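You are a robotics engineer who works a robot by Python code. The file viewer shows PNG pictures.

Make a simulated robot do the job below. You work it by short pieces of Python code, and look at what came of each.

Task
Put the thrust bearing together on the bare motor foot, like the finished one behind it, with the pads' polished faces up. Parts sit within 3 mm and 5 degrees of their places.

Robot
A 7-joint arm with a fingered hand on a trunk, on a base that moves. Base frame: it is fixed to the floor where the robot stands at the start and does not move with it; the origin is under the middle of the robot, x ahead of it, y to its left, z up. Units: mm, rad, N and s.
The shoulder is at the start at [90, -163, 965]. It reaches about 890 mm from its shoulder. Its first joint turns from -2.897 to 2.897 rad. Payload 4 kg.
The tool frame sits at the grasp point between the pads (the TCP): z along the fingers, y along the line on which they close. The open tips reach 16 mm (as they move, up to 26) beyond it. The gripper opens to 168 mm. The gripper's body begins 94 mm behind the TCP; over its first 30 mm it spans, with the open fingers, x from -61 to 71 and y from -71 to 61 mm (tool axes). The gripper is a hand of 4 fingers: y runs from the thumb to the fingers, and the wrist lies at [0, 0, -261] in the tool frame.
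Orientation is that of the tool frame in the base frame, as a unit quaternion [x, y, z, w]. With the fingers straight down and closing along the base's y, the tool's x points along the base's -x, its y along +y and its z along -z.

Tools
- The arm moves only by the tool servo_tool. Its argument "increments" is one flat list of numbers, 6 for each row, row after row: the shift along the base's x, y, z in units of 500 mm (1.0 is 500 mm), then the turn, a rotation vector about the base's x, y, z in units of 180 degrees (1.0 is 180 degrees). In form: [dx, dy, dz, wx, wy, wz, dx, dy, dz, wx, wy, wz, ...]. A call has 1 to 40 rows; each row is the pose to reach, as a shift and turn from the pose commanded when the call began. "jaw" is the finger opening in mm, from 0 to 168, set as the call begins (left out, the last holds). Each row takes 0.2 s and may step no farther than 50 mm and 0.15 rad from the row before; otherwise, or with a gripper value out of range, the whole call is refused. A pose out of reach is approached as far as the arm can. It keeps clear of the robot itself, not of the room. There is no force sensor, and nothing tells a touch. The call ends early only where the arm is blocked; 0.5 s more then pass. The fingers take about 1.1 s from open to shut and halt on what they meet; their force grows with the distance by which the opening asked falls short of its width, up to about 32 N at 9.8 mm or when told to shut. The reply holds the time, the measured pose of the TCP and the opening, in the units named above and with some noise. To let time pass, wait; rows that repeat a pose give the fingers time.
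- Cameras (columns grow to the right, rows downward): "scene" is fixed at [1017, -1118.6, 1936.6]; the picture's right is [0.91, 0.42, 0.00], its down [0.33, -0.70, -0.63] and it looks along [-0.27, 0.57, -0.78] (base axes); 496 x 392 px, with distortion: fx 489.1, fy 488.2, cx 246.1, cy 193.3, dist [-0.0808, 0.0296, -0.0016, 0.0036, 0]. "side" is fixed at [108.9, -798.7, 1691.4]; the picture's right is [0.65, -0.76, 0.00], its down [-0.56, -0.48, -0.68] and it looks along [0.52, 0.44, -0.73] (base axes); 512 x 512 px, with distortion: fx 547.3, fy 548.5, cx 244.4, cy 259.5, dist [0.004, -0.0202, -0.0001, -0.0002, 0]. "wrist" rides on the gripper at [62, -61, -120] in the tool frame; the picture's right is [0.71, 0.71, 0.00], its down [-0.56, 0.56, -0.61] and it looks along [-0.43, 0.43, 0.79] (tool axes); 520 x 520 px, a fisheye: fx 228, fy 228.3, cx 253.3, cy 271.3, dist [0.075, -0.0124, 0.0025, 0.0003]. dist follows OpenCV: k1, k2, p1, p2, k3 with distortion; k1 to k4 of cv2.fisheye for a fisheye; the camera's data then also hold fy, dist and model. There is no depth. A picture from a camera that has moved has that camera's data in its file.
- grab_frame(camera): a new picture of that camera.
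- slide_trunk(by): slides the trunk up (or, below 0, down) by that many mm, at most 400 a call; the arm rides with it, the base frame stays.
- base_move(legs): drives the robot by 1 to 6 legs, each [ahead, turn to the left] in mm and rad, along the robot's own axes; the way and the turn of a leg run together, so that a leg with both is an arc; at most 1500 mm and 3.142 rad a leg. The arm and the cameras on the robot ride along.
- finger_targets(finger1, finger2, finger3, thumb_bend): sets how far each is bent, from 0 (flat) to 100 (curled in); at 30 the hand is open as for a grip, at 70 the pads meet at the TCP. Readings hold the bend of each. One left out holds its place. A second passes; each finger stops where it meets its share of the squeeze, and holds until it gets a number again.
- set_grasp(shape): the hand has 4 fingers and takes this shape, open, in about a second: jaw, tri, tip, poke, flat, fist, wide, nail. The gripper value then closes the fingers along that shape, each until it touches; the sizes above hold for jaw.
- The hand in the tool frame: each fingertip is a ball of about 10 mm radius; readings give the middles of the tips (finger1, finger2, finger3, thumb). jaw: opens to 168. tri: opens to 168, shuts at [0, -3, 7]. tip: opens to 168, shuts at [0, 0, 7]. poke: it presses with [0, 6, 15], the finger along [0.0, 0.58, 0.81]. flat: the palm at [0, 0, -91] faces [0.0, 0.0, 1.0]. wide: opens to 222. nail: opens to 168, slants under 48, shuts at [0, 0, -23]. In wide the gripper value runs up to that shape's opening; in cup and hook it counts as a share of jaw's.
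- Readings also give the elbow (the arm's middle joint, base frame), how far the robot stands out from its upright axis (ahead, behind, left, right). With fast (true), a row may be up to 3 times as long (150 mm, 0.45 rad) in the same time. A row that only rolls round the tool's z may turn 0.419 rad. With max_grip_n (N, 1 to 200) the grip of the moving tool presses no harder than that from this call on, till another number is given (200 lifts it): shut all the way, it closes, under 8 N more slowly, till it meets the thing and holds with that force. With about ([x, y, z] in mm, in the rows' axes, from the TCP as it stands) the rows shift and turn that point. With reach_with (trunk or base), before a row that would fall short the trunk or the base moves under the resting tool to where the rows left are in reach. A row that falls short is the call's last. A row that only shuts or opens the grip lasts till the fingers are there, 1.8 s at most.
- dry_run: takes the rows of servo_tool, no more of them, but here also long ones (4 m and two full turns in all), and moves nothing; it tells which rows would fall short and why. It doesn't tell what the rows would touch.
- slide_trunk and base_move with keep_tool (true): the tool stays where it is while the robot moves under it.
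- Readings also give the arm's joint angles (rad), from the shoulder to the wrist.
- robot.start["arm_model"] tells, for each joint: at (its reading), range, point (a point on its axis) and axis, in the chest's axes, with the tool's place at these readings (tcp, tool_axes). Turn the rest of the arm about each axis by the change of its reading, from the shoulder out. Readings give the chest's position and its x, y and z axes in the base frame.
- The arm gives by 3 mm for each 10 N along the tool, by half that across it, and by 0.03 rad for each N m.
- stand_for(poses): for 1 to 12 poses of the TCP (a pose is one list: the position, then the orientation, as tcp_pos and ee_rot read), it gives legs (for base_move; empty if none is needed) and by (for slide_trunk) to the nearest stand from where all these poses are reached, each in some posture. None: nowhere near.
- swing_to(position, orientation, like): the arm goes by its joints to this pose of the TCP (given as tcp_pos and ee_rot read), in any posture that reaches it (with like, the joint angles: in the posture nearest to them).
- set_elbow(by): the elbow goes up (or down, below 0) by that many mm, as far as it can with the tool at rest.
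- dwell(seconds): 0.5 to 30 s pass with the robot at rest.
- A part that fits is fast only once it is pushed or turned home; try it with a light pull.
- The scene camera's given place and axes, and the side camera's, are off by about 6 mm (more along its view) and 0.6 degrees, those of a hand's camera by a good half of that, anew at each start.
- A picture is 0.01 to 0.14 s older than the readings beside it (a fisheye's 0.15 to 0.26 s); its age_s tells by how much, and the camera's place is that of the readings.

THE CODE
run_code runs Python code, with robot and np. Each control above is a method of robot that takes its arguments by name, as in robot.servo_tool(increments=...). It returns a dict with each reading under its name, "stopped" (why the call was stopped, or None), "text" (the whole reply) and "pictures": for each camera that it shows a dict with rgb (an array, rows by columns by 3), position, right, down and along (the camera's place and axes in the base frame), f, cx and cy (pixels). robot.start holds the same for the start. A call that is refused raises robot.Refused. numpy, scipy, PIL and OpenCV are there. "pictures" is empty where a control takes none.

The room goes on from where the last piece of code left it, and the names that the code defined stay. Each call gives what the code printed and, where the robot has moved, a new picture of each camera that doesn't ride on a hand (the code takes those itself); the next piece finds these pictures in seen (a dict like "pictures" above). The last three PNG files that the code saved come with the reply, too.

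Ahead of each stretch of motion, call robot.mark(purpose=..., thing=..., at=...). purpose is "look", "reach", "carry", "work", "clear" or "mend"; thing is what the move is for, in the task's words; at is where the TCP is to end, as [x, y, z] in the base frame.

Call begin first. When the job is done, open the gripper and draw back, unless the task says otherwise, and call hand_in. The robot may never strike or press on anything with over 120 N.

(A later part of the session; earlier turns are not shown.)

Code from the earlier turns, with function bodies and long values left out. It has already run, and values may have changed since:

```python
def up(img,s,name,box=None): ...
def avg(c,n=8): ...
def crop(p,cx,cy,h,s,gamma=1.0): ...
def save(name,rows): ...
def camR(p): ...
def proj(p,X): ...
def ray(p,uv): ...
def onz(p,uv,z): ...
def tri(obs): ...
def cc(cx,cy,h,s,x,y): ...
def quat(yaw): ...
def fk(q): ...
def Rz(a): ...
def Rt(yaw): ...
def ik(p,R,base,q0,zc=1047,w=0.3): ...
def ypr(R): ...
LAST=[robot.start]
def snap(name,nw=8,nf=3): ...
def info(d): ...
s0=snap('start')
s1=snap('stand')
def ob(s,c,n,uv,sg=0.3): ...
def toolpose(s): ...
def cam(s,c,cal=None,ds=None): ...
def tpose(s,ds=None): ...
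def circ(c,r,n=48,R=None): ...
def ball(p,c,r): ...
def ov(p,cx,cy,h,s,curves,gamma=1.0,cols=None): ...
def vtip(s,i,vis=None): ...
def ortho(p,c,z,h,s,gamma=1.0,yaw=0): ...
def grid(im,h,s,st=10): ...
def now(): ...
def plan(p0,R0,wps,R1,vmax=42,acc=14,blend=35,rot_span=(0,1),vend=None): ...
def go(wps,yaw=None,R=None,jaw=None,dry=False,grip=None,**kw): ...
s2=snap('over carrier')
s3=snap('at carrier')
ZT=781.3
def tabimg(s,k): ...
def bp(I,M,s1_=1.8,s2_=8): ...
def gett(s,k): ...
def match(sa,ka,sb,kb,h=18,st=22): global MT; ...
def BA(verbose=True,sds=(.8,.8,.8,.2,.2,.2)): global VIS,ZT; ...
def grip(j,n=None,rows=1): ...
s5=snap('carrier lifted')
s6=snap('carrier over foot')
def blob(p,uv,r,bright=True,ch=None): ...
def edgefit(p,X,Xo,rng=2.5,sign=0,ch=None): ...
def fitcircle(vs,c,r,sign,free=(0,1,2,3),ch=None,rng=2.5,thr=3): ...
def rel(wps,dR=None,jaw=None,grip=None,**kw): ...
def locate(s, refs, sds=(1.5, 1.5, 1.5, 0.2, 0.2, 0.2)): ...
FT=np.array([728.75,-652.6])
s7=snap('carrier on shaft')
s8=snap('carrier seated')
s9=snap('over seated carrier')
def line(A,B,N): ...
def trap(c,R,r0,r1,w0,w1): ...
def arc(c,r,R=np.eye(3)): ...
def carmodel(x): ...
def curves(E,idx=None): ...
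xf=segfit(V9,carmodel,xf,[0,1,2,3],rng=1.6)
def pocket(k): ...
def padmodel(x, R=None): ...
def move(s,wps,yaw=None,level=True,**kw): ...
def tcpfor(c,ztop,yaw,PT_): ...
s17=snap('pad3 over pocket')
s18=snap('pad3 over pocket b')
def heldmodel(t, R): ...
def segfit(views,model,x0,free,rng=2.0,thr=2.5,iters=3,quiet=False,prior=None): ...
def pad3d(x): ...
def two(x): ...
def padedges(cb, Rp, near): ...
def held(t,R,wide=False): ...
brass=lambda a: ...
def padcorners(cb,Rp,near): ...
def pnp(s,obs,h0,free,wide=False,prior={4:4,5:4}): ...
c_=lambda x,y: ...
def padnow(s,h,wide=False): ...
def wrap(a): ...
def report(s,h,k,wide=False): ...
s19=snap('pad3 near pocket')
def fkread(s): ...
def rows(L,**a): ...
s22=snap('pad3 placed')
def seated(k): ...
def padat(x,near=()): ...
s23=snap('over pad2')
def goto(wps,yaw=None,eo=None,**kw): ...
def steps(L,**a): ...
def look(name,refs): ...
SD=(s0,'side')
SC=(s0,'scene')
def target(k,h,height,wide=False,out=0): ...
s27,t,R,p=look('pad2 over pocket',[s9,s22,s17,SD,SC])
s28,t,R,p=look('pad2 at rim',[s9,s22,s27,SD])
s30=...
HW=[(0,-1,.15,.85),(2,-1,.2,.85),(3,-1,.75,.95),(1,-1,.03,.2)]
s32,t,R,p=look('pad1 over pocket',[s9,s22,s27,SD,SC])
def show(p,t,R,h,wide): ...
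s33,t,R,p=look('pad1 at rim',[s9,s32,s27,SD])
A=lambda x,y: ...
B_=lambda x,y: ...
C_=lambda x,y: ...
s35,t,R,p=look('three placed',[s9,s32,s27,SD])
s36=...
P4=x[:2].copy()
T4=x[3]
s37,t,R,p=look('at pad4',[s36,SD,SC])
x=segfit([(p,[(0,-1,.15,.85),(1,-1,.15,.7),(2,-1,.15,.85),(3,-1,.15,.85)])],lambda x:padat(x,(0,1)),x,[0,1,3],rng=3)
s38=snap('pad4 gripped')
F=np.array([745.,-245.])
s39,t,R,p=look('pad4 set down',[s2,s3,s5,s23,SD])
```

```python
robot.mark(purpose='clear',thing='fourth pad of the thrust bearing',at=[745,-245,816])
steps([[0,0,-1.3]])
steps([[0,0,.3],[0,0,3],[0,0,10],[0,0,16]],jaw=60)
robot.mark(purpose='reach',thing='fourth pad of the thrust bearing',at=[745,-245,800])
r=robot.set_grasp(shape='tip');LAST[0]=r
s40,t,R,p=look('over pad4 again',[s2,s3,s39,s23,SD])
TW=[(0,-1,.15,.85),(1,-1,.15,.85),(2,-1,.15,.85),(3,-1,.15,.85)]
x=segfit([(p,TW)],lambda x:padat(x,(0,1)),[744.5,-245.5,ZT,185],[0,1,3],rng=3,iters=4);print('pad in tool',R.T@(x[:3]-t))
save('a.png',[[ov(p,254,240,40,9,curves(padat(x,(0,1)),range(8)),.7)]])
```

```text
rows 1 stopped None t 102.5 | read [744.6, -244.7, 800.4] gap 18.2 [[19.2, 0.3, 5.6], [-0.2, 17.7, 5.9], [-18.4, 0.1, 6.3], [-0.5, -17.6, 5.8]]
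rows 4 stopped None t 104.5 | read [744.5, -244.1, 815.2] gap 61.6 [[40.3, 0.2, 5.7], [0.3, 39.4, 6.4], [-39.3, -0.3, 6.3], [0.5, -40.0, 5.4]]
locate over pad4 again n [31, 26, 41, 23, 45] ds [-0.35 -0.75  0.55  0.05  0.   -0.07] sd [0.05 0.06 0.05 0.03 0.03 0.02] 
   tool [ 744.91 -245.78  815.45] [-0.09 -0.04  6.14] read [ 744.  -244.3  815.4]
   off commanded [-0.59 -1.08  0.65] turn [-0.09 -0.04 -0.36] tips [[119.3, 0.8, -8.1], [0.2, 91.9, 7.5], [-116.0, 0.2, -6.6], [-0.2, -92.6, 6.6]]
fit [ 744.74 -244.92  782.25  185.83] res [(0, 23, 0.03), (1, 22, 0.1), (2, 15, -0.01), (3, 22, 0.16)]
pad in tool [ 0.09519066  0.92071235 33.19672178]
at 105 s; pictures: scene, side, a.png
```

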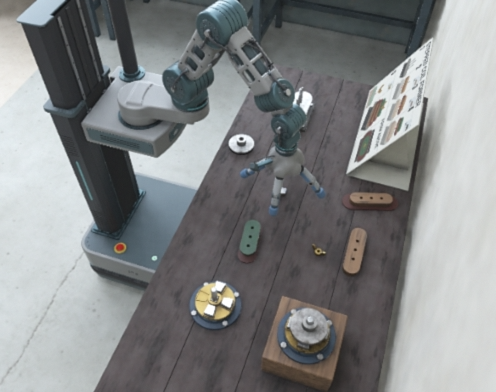

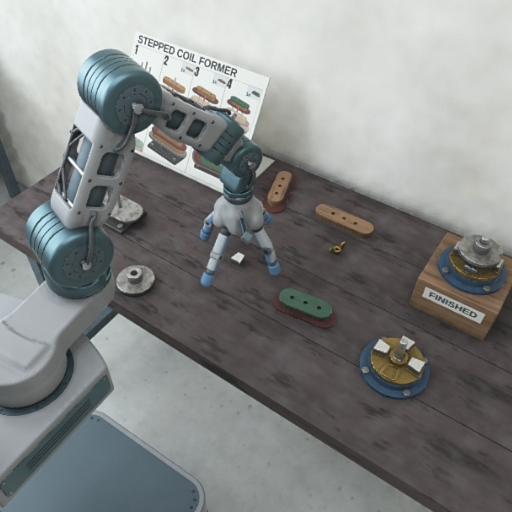

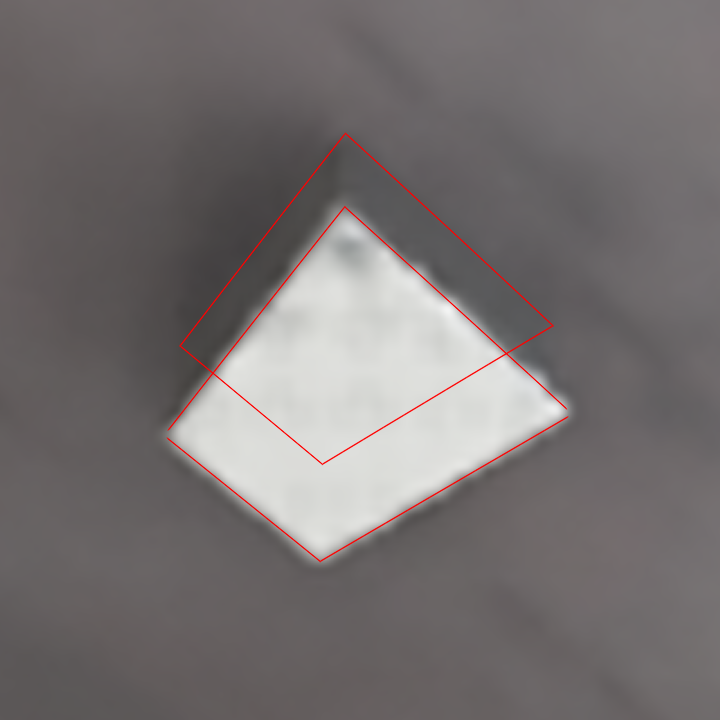

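```python
EO=np.array([-.7,-.8,.8])
goto([[x[0],x[1],799.9]],vmax=4,acc=2,vend=1,jaw=40,grip=10)
s41,t,R,p=look('at pad4 again',[s40,s3,s39,SD])
pin=R.T@(x[:3]-t);print('pad in tool',pin)
if 15.8<pin[2]<19.2 and np.abs(pin[:2]).max()<2.5:
    grip(0,10)
    s42,t,R,p=look('pad4 pinched',[s40,s41,SD])
    h=segfit([(p,HW)],held(t,R,True),[pin[0],pin[1],t[2]-ZT,0,0,0],[0,1,3],rng=3)
    save('a.png',[[ov(p,254,252,32,12,curves(held(t,R,True)(h),range(12)),.6),crop(p,254,252,32,12,.6)]])
```

```text
rows 6 stopped None t 107.2 | read [744.8, -242.6, 801.7] gap 57.5
locate at pad4 again n [59, 28, 56, 46] ds [-0.12 -0.83  0.54  0.05 -0.07  0.03] sd [0.03 0.05 0.05 0.02 0.02 0.02] 
   tool [ 744.49 -244.64  799.97] [-0.08 -0.03  6.14] read [ 744.8 -242.6  801.7]
   off commanded [-0.95 -0.52  0.87] turn [-0.08 -0.03 -0.36] tips [[124.4, 0.4, -13.1], [-0.1, 41.5, 6.8], [-124.7, -0.5, -13.1], [0.2, -35.7, 7.3]]
pad in tool [-0.21036943 -0.28540737 17.7257251 ]
grip None 109.4 [744.9, -242.5, 801.5] gap 19.0 [[114.9, 0.0, -5.6], [0.0, 18.8, 5.7], [-115.2, -0.6, -4.9], [-0.1, -15.5, 6.2]] [13.0, 66.0, 13.0, 66.0]
locate pad4 pinched n [55, 74, 52] ds [-0.13 -0.82  0.55  0.05 -0.06  0.03] sd [0.03 0.05 0.04 0.02 0.02 0.02] 
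   tool [ 744.46 -244.63  799.78] [-0.08 -0.02  6.13] read [ 744.9 -242.5  801.5]
   off commanded [-0.99 -0.51  0.68] turn [-0.08 -0.02 -0.37] tips [[114.9, 0.0, -5.6], [0.0, 18.8, 5.7], [-115.2, -0.6, -4.9], [-0.1, -15.5, 6.2]]
fit [-0.17 -0.21 17.53  1.4   0.    0.  ] res [(0, 25, -0.03), (2, 15, -0.09), (3, 7, -0.02)]
at 109 s; pictures: scene, side, a.png
```

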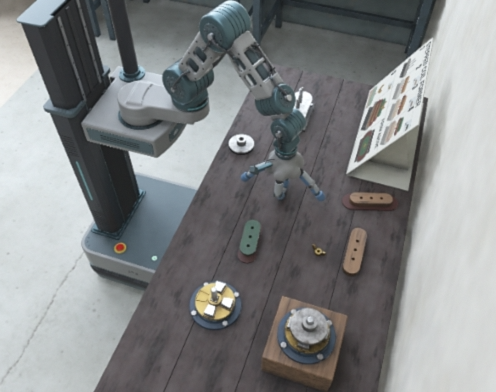

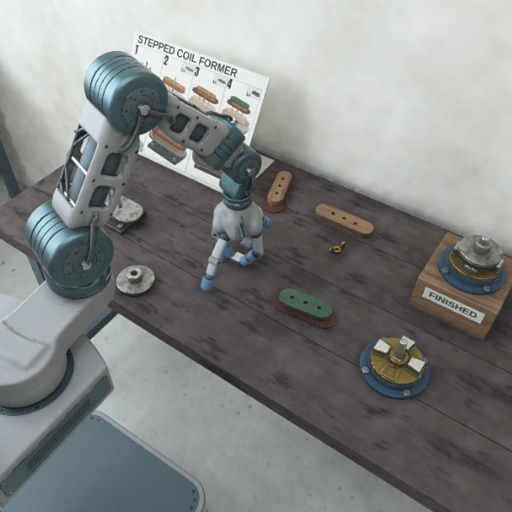

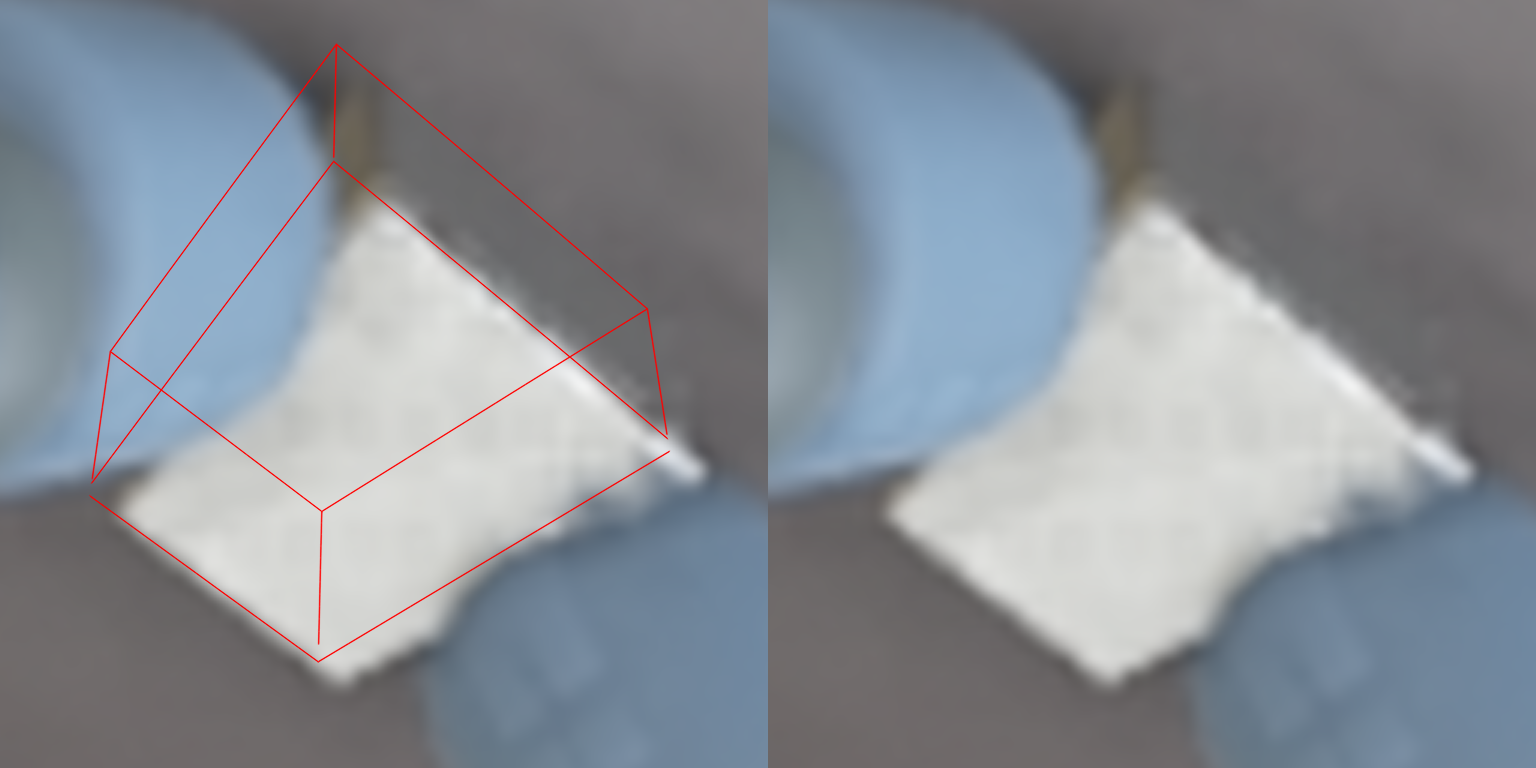

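```python
c_=lambda x,y:cc(254,252,32,12,x,y)
h,cb,Rp=pnp(s42,{1:c_(372,190),0:c_(706,474),3:c_(342,688),2:c_(118,515)},[0,2,17.53,1.4,0,0],[0,1,3],True)
h[3]=(h[3]+1.4)/2
EO=np.array([0.2,-.1,.7])
tg,yaw=target(2,h,8.5,True,out=.4);print(tg,yaw)
robot.mark(purpose='carry',thing='fourth pad of the thrust bearing',at=target(2,h,0,True)[0].round(0).tolist())
goto([[t[0],t[1],905],[tg[0],tg[1],912],tg],yaw=yaw+.3,vmax=32,acc=6,vend=2,blend=[75,30],rot_span=(.1,.8))
s43,t,R,p=look('pad4 over pocket',[s9,s6,s22,s35,SD,SC])
up(s43['wrist']['rgb'],2,'w.png')
show(p,t,R,h,True)
report(s43,h,2,True)
segfit([(p,HW)],held(t,R,True),h,[0,1,3],rng=2)
```

```text
pnp [-0.08  2.16 17.53  0.69  0.    0.  ] res [-0.  -0.1 -0.6  0.4  0.3 -0.4  0.3  0.1] 
   bottom [ 744.31 -242.5   782.24] [-1.7318e+02  2.0000e-02  8.0000e-02]
[ 696.33289242 -658.45369513  838.33      ] 4.3547439366166145
rows 27 stopped None t 115.3 | read [695.4, -658.8, 839.1] gap 18.2
locate pad4 over pocket n [51, 51, 86, 48, 87, 54] ds [ 1.29  0.86  0.57  0.07 -0.06 -0.06] sd [0.04 0.05 0.06 0.02 0.02 0.01] 
   tool [ 695.87 -659.61  838.45] [ 0.03 -0.18  4.24] read [ 695.4 -658.8  839.1]
   off commanded [-0.27 -1.26  0.82] turn [ 0.03 -0.18 -0.41] tips [[98.0, 0.1, 4.6], [0.0, 18.8, 5.7], [-97.5, 0.8, 5.4], [-0.1, -15.5, 6.2]]
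pad vs pocket: radial 0.92 across 1.10 turn -0.11 height over floor 8.63
fit [ 0.04  2.77 17.53  0.52  0.    0.  ] res [(0, 24, -0.01), (2, 14, -0.08), (3, 5, 1.54), (1, 6, 0.16)]
at 115 s; pictures: scene, side, w.png, a.png
```

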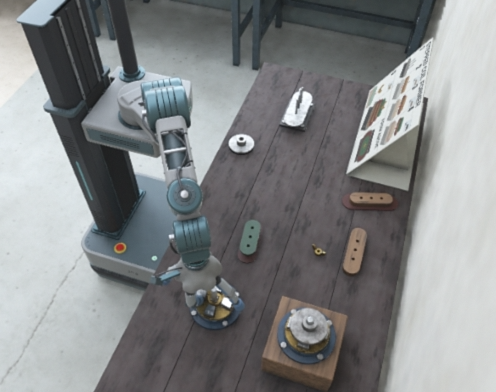

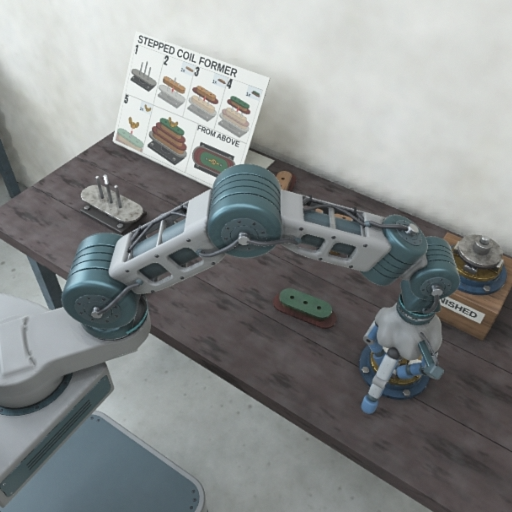

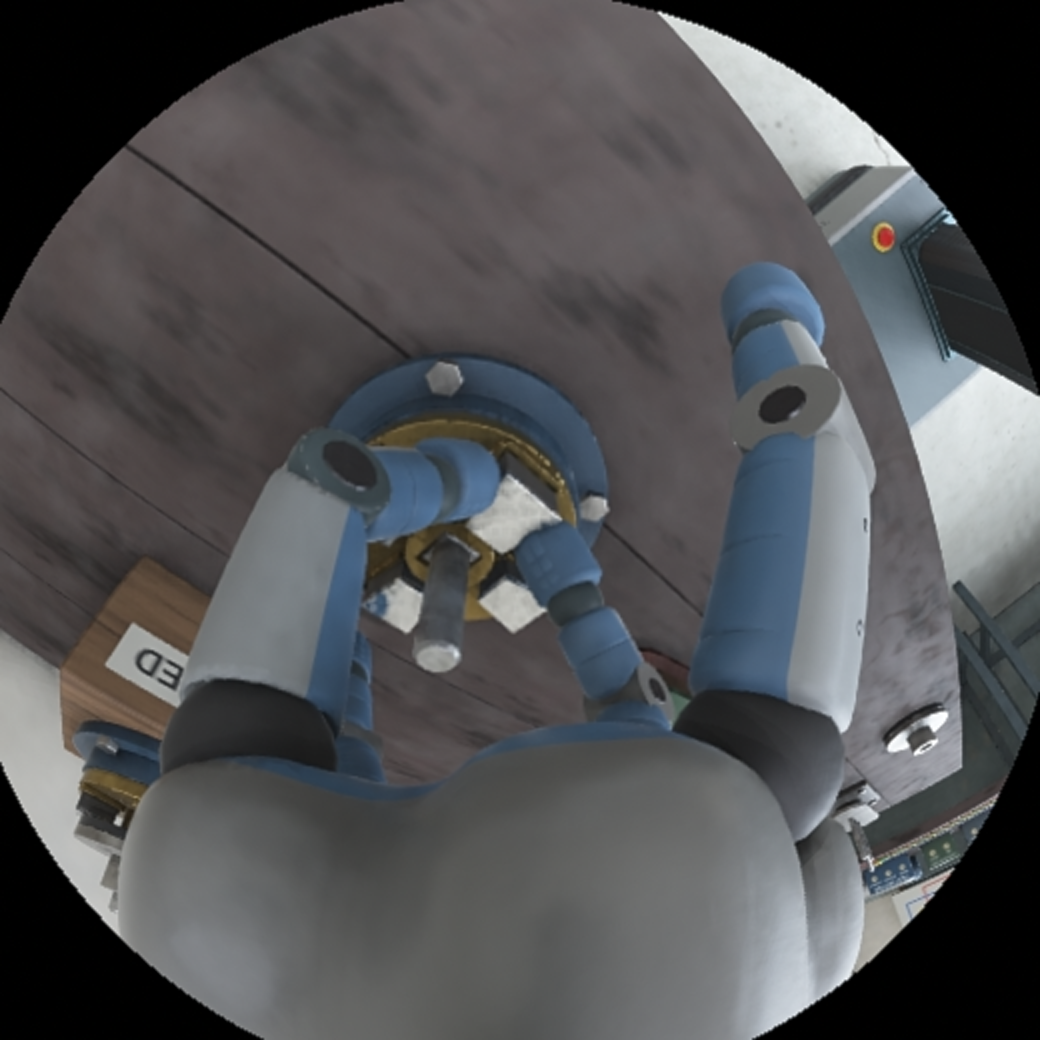

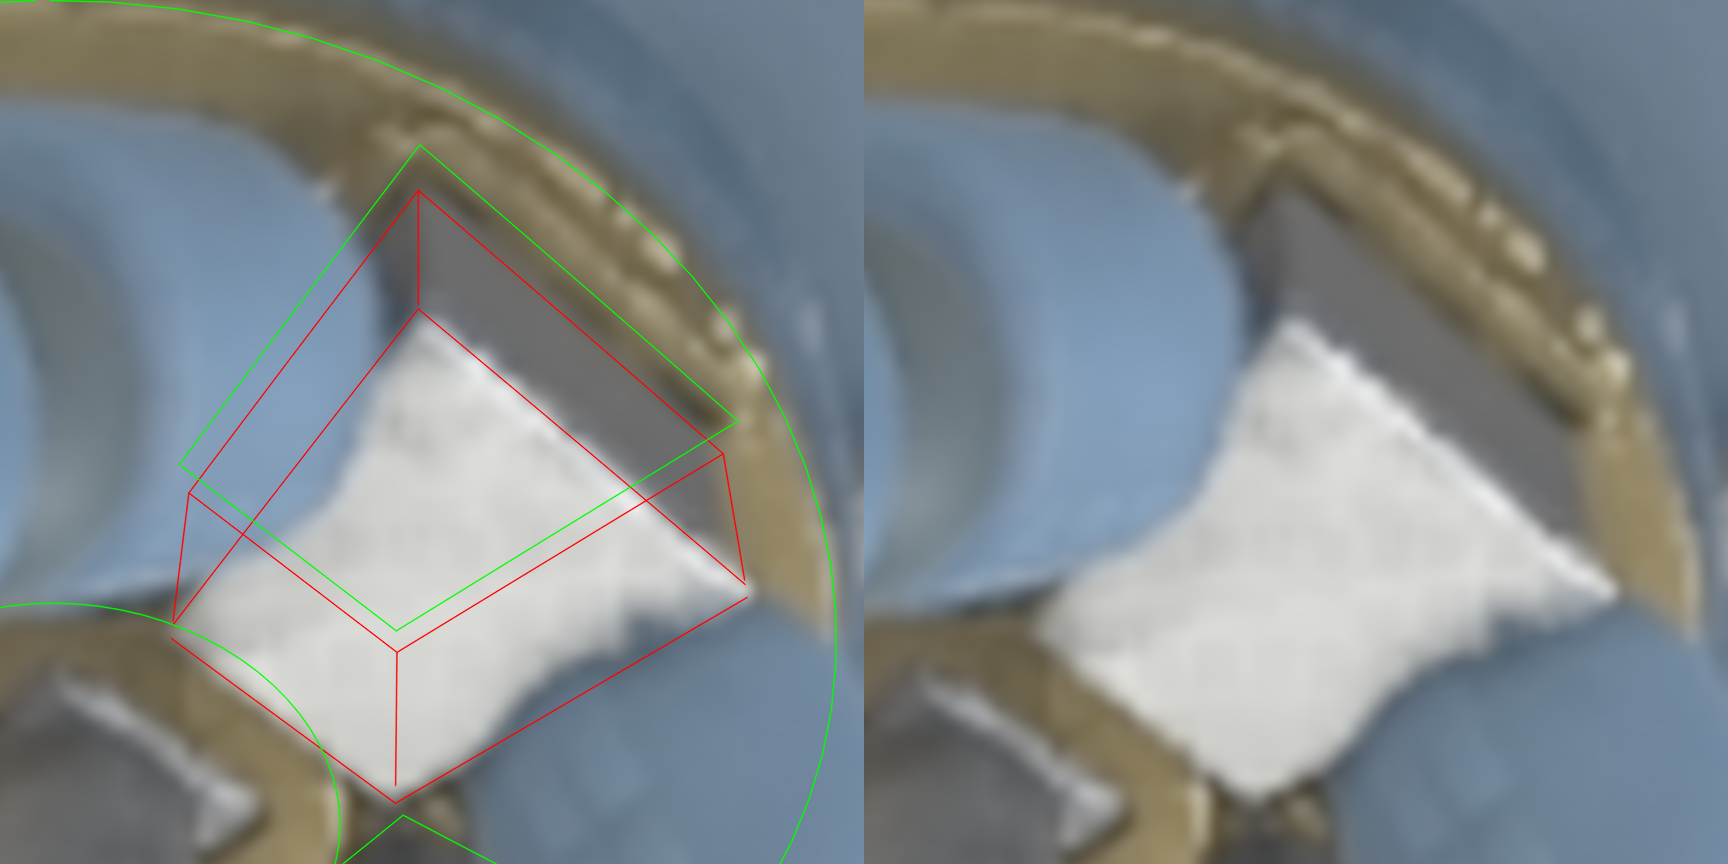

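```python
h=np.array([0.03,2.2,17.55,.7,0,0])
EO=np.array([0.,-.6,.8])
tg,yaw=target(2,h,5.2,True)
goto([tg+[0,0,2],tg],yaw=yaw+.35,vmax=1.5,acc=1.5,blend=1)
s44,t,R,p=look('pad4 at rim',[s9,s43,s22,SD])
show(p,t,R,h,True)
d,dy=report(s44,h,2,True)
```

```text
rows 3 stopped None t 116.3 | read [694.3, -657.2, 834.7] gap 18.2
locate pad4 at rim n [49, 118, 84, 85] ds [ 1.83 -0.46  0.34 -0.03 -0.1   0.1 ] sd [0.03 0.05 0.05 0.02 0.02 0.01] 
   tool [ 696.63 -658.1   834.68] [ 0.03 -0.17  4.73] read [ 694.3 -657.2  834.7]
   off commanded [-0.23 -0.25  0.43] turn [ 0.03 -0.17 -0.32] tips [[98.0, 0.1, 4.6], [0.0, 18.8, 5.7], [-97.5, 0.8, 5.4], [-0.1, -15.5, 6.2]]
pad vs pocket: radial 0.14 across -0.38 turn 0.03 height over floor 4.84
at 116 s; pictures: scene, side, a.png
```

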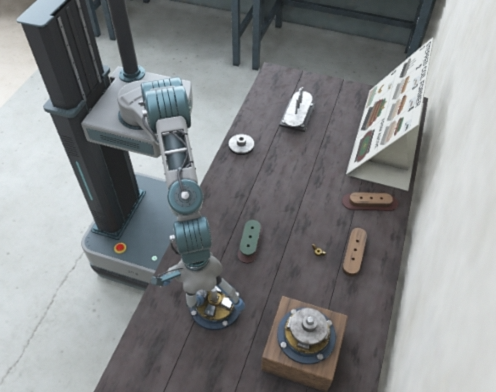

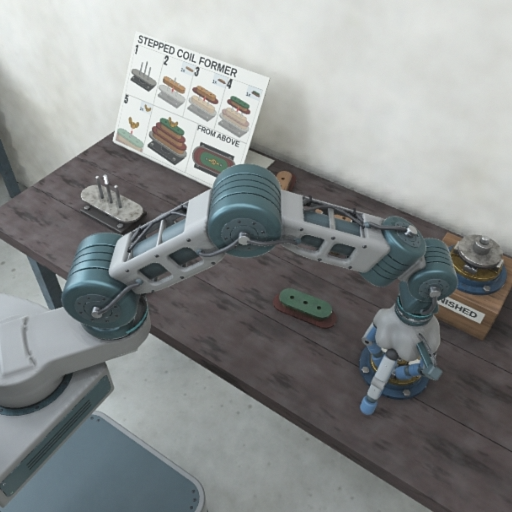

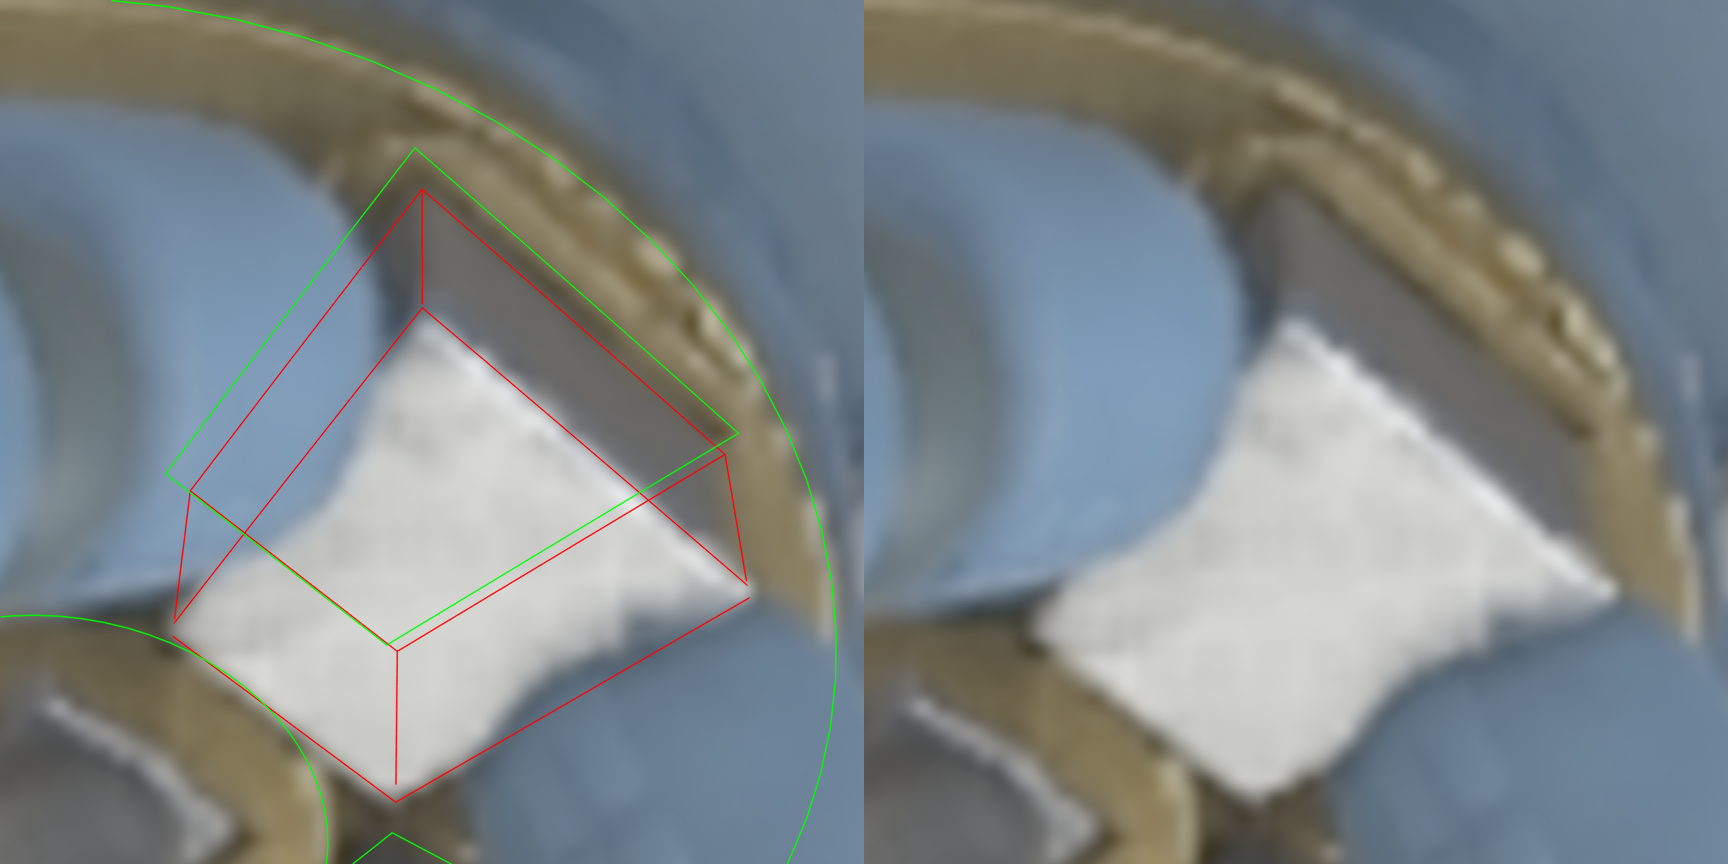

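```python
e=d[:2]*.4
steps([[*e,-.8],[*e,-2],[*e,-3.2],[*e,-4.]])
s45,t,R,p=look('pad4 in',[s9,s43,s22,SD])
show(p,t,R,h,True)
d,dy=report(s45,h,2,True)
```

```text
rows 4 stopped None t 117.3 | read [695.3, -658.3, 832.3] gap 18.2 [[98.0, 0.1, 4.6], [0.0, 18.8, 5.7], [-97.5, 0.8, 5.4], [-0.1, -15.5, 6.2]]
locate pad4 in n [46, 112, 79, 79] ds [ 0.1   1.38  0.27  0.09  0.01 -0.05] sd [0.04 0.05 0.06 0.02 0.02 0.01] 
   tool [ 697.08 -658.51  831.66] [ 0.02 -0.16  4.71] read [ 695.3 -658.3  832.3]
   off commanded [ 0.15 -0.52  1.41] turn [ 0.02 -0.16 -0.34] tips [[98.0, 0.1, 4.6], [0.0, 18.8, 5.7], [-97.5, 0.8, 5.4], [-0.1, -15.5, 6.2]]
pad vs pocket: radial -0.26 across 0.08 turn 0.01 height over floor 1.81
at 117 s; pictures: scene, side, a.png
```

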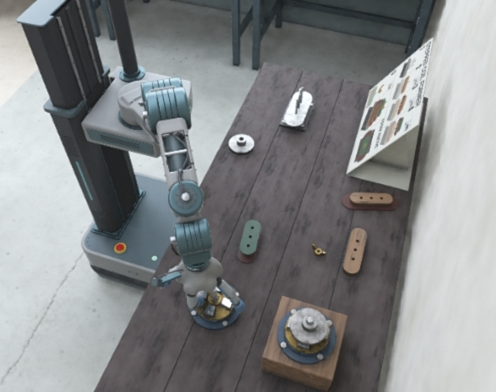

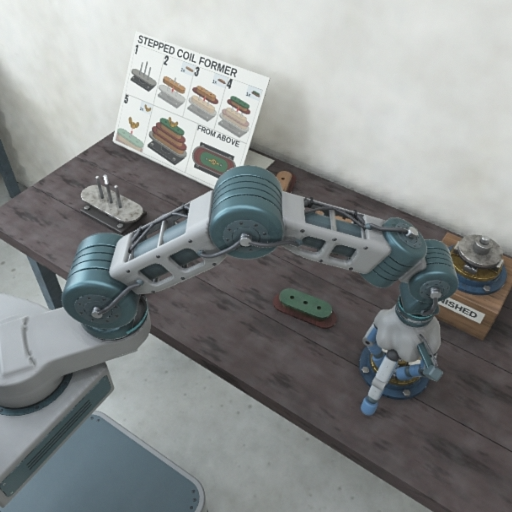

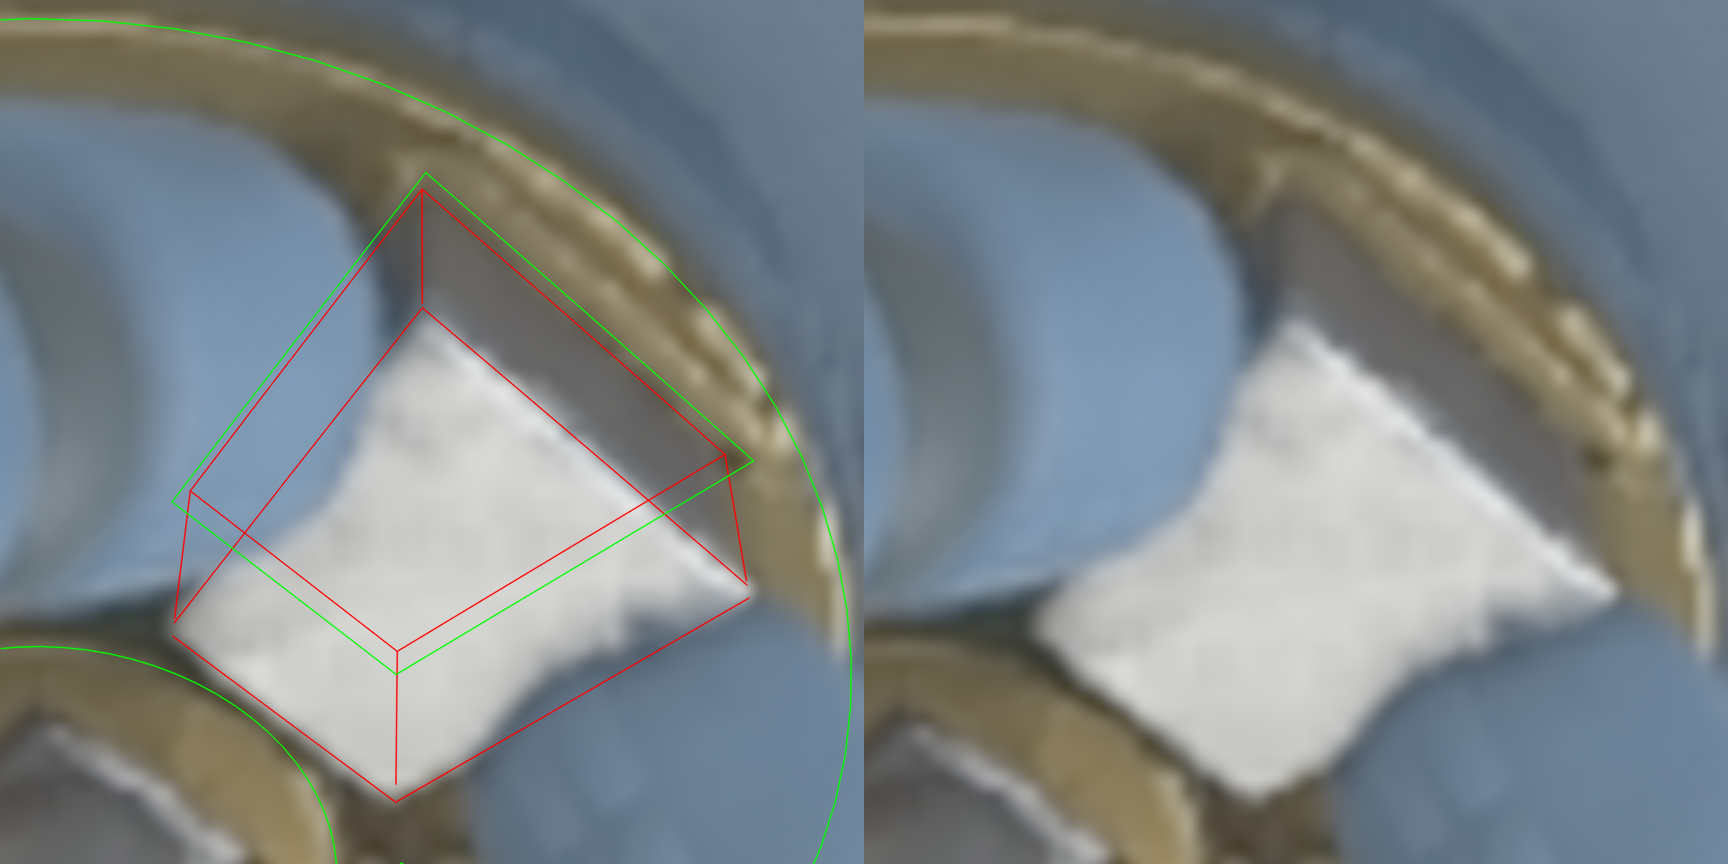

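```python
robot.mark(purpose='clear',thing='fourth pad of the thrust bearing',at=[695,-650,910])
steps([[0,0,-1.1],[0,0,-1.1],[0,0,3],[0,0,16],[0,1,38],[-1,3,62],[-2,5,76],[-2,6,80]],jaw=36)
robot.mark(purpose='reach',thing='runner of the thrust bearing',at=[552,-117,812])
r=robot.set_grasp(shape='jaw');LAST[0]=r
s46,t,R,p=look('four placed',[s9,s43,s22,s35,SD])
cv=sum([curves(padat(seated(k)),range(4)) for k in range(4)],[])
save('a.png',[[ov(p,232,215,60,7,cv+curves(carmodel(xf)),.7,[(255,0,0)]*16+[(0,255,0)]*18),crop(p,232,215,60,7,.7)]])
# runner on the table
def runmodel(x): # cx,cy,zbottom, disc top, disc r, hub top, hub r, hole r
    c=np.array(x[:3]);return [arc(c+[0,0,x[3]],x[4]),arc(c+[0,0,x[5]],x[6]),arc(c+[0,0,x[5]],x[7]),arc(c,x[4])]
rc=lambda x:[e(np.linspace(0,360,80))[0] for e in runmodel(x)]
xr=np.array([552.2,-116.9,ZT,11,39.5,32.3,15.5,7.8])
VR=[(cam(s1,'wrist'),[(0,-1,0,360),(1,-1,200,320),(2,1,0,360)]),(cam(s0,'side'),[(0,-1,0,360),(1,-1,180,300),(2,1,0,360)]),(cam(s0,'scene'),[(0,-1,0,360),(1,-1,240,360),(2,1,0,360)]),(cam(s0,'wrist'),[(0,-1,0,360),(2,1,0,360)]),(cam(s2,'wrist'),[(0,-1,-60,60)])]
xr=segfit(VR,runmodel,xr,[0,1,3,4,5,6,7])
save('b.png',[[ov(v,*proj(v,[xr[0],xr[1],800])[0],25,10,rc(xr),.8) for v in (cam(s1,'wrist'),cam(s0,'side'),cam(s0,'wrist'))]])
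```

```text
rows 8 stopped None t 119.2 | read [694.4, -652.0, 910.6] gap 38.2 [[123.7, 0.3, -13.4], [-0.2, 27.3, 6.3], [-123.7, 0.4, -12.5], [0.1, -28.2, 5.8]]
locate four placed n [82, 91, 130, 79, 141] ds [-0.07  1.49  0.64 -0.   -0.06  0.07] sd [0.04 0.05 0.06 0.01 0.02 0.01] 
   tool [ 695.27 -652.67  910.19] [ 0.04 -0.15  4.72] read [ 694.3 -652.2  910.5]
   off commanded [ 0.34 -0.68 -0.06] turn [ 0.04 -0.15 -0.33] tips [[94.2, -0.3, 6.4], [-0.1, 91.4, 8.5], [-95.3, -0.6, 5.9], [-0.4, -92.7, 6.3]]
fit [ 551.93 -116.86  782.25   12.64   40.92   32.39   15.65    7.34] res [(0, 96, 0.01), (1, 13, 0.01), (2, 17, -0.04), (0, 102, -0.01), (1, 14, -0.09), (2, 18, -0.09), (0, 67, -0.08), (1, 9, 0.1), (2, 12, 0.01), (0, 95, -0.1), (2, 17, 0.1), (0, 74, 0.05)]
at 120 s; pictures: scene, side, a.png, b.png
```

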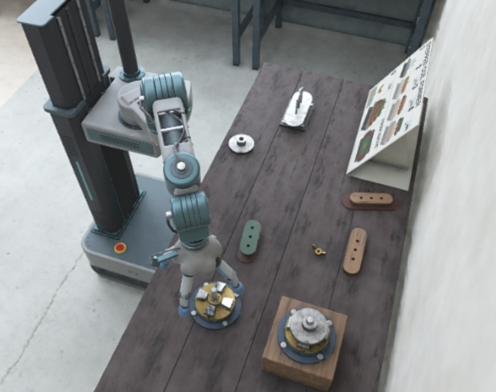

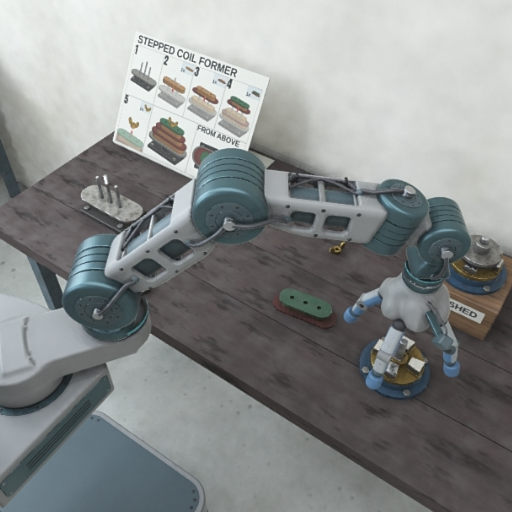

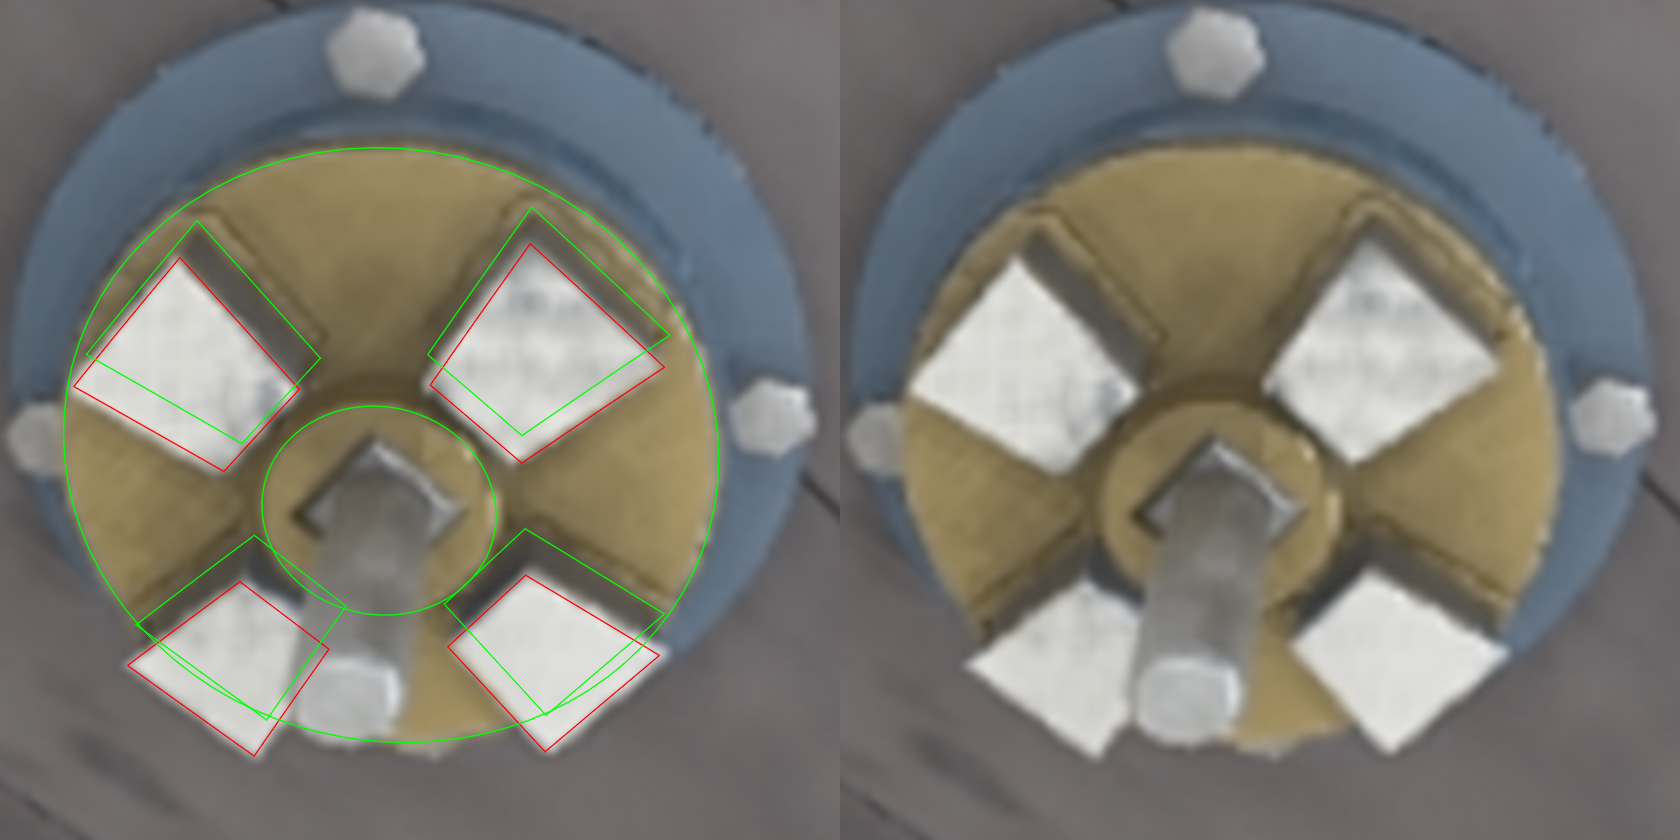

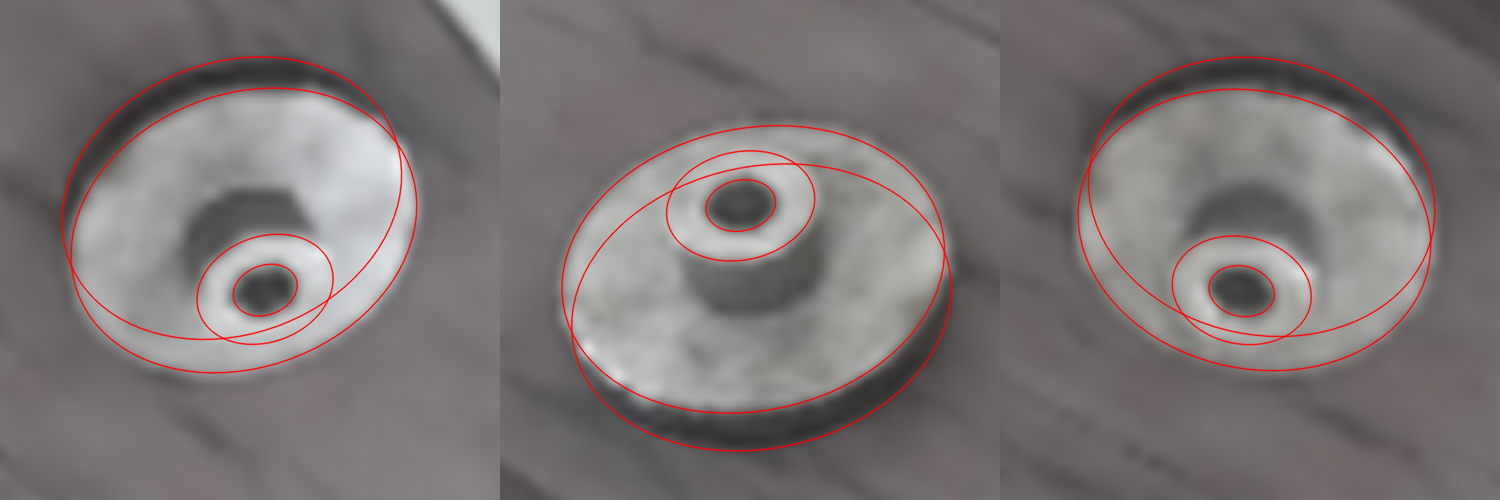

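```python
def shaftmodel(x): # cx,cy, z of widest ring, r
    return [arc(np.array(x[:3]),x[3])]
VS=[]
for s in (s17,s18,s19,s22,s27,s28,s32,s33,s35,s43,s44,s46,s7,s8,s9):
    v=cam(s,'wrist');a=np.degrees(np.arctan2(FT[1]-v['position'][1],FT[0]-v['position'][0]));VS.append((v,[(0,-1,a-80,a+80)]))
xs=segfit(VS,shaftmodel,[728.7,-652.5,871.5,7.2],[0,1,2,3],rng=2)
save('a.png',[[ov(v,*proj(v,xs[:3])[0],20,8,[circ(xs[:3],xs[3]),circ(xs[:3]-[0,0,15],xs[3])],.8) for v,_ in VS[i:i+5]] for i in (0,5,10)])
RC=xr[:2].copy();EO=np.array([0.,-.3,.6])
r=goto([[RC[0]+20,RC[1]-70,905],[*RC,870],[*RC,828]],yaw=-10,jaw=52,grip=30,vmax=42,acc=10,vend=4,blend=[60,25],rot_span=(.1,.8))
if r:
    s47,t,R,p=look('over runner',[s1,s2,(s0,'wrist'),s30,SD]);info(s47)
    up(s47['wrist']['rgb'],2,'w.png')
```

```text
fit [ 728.83 -652.78  873.94    6.28] res [(0, 31, -0.01), (0, 30, -0.02), (0, 33, 0.09), (0, 24, 0.67), (0, 26, 0.04), (0, 28, -0.11), (0, 24, -0.09), (0, 24, 0.0), (0, 18, -0.06), (0, 23, 0.08), (0, 24, 0.08), (0, 19, 0.08), (0, 26, -0.23), (0, 30, -0.02), (0, 21, -0.11)]
rows 21 stopped None t 124.9 | read [550.0, -115.4, 828.6] gap 50.9
locate over runner n [56, 21, 24, 6, 65] ds [-0.21 -0.74  1.25  0.03  0.01 -0.06] sd [0.09 0.13 0.14 0.03 0.03 0.03] 
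   tool [ 551.21 -117.56  829.44] [ 1.000e-01  1.000e-02 -1.021e+01] read [ 550.  -115.4  828.6]
   off commanded [-0.72 -1.    2.04] turn [ 0.1   0.01 -0.21] tips [[34.9, -0.1, 7.3], [0.0, 35.8, 8.0], [-35.3, -0.1, 6.8], [0.0, -35.0, 7.0]]
over runner pos [ 550.  -115.4  828.6] rpy [  0.1    0.12 -10.21] gap 50.9 cam in tool [  60.6  -62.2 -119.5] 
 ft [[34.9, -0.1, 7.3], [0.0, 35.8, 8.0], [-35.3, -0.1, 6.8], [0.0, -35.0, 7.0]] bend [58.0, 58.0, 57.0, 58.0] 
 q [-1.127, 1.525, 0.115, 2.412, -0.002, 0.613, -1.676] base [184.8, -207.3, 0.113] chest [186.6, -208.0, 1048.0]
at 125 s; pictures: scene, side, a.png, w.png
```

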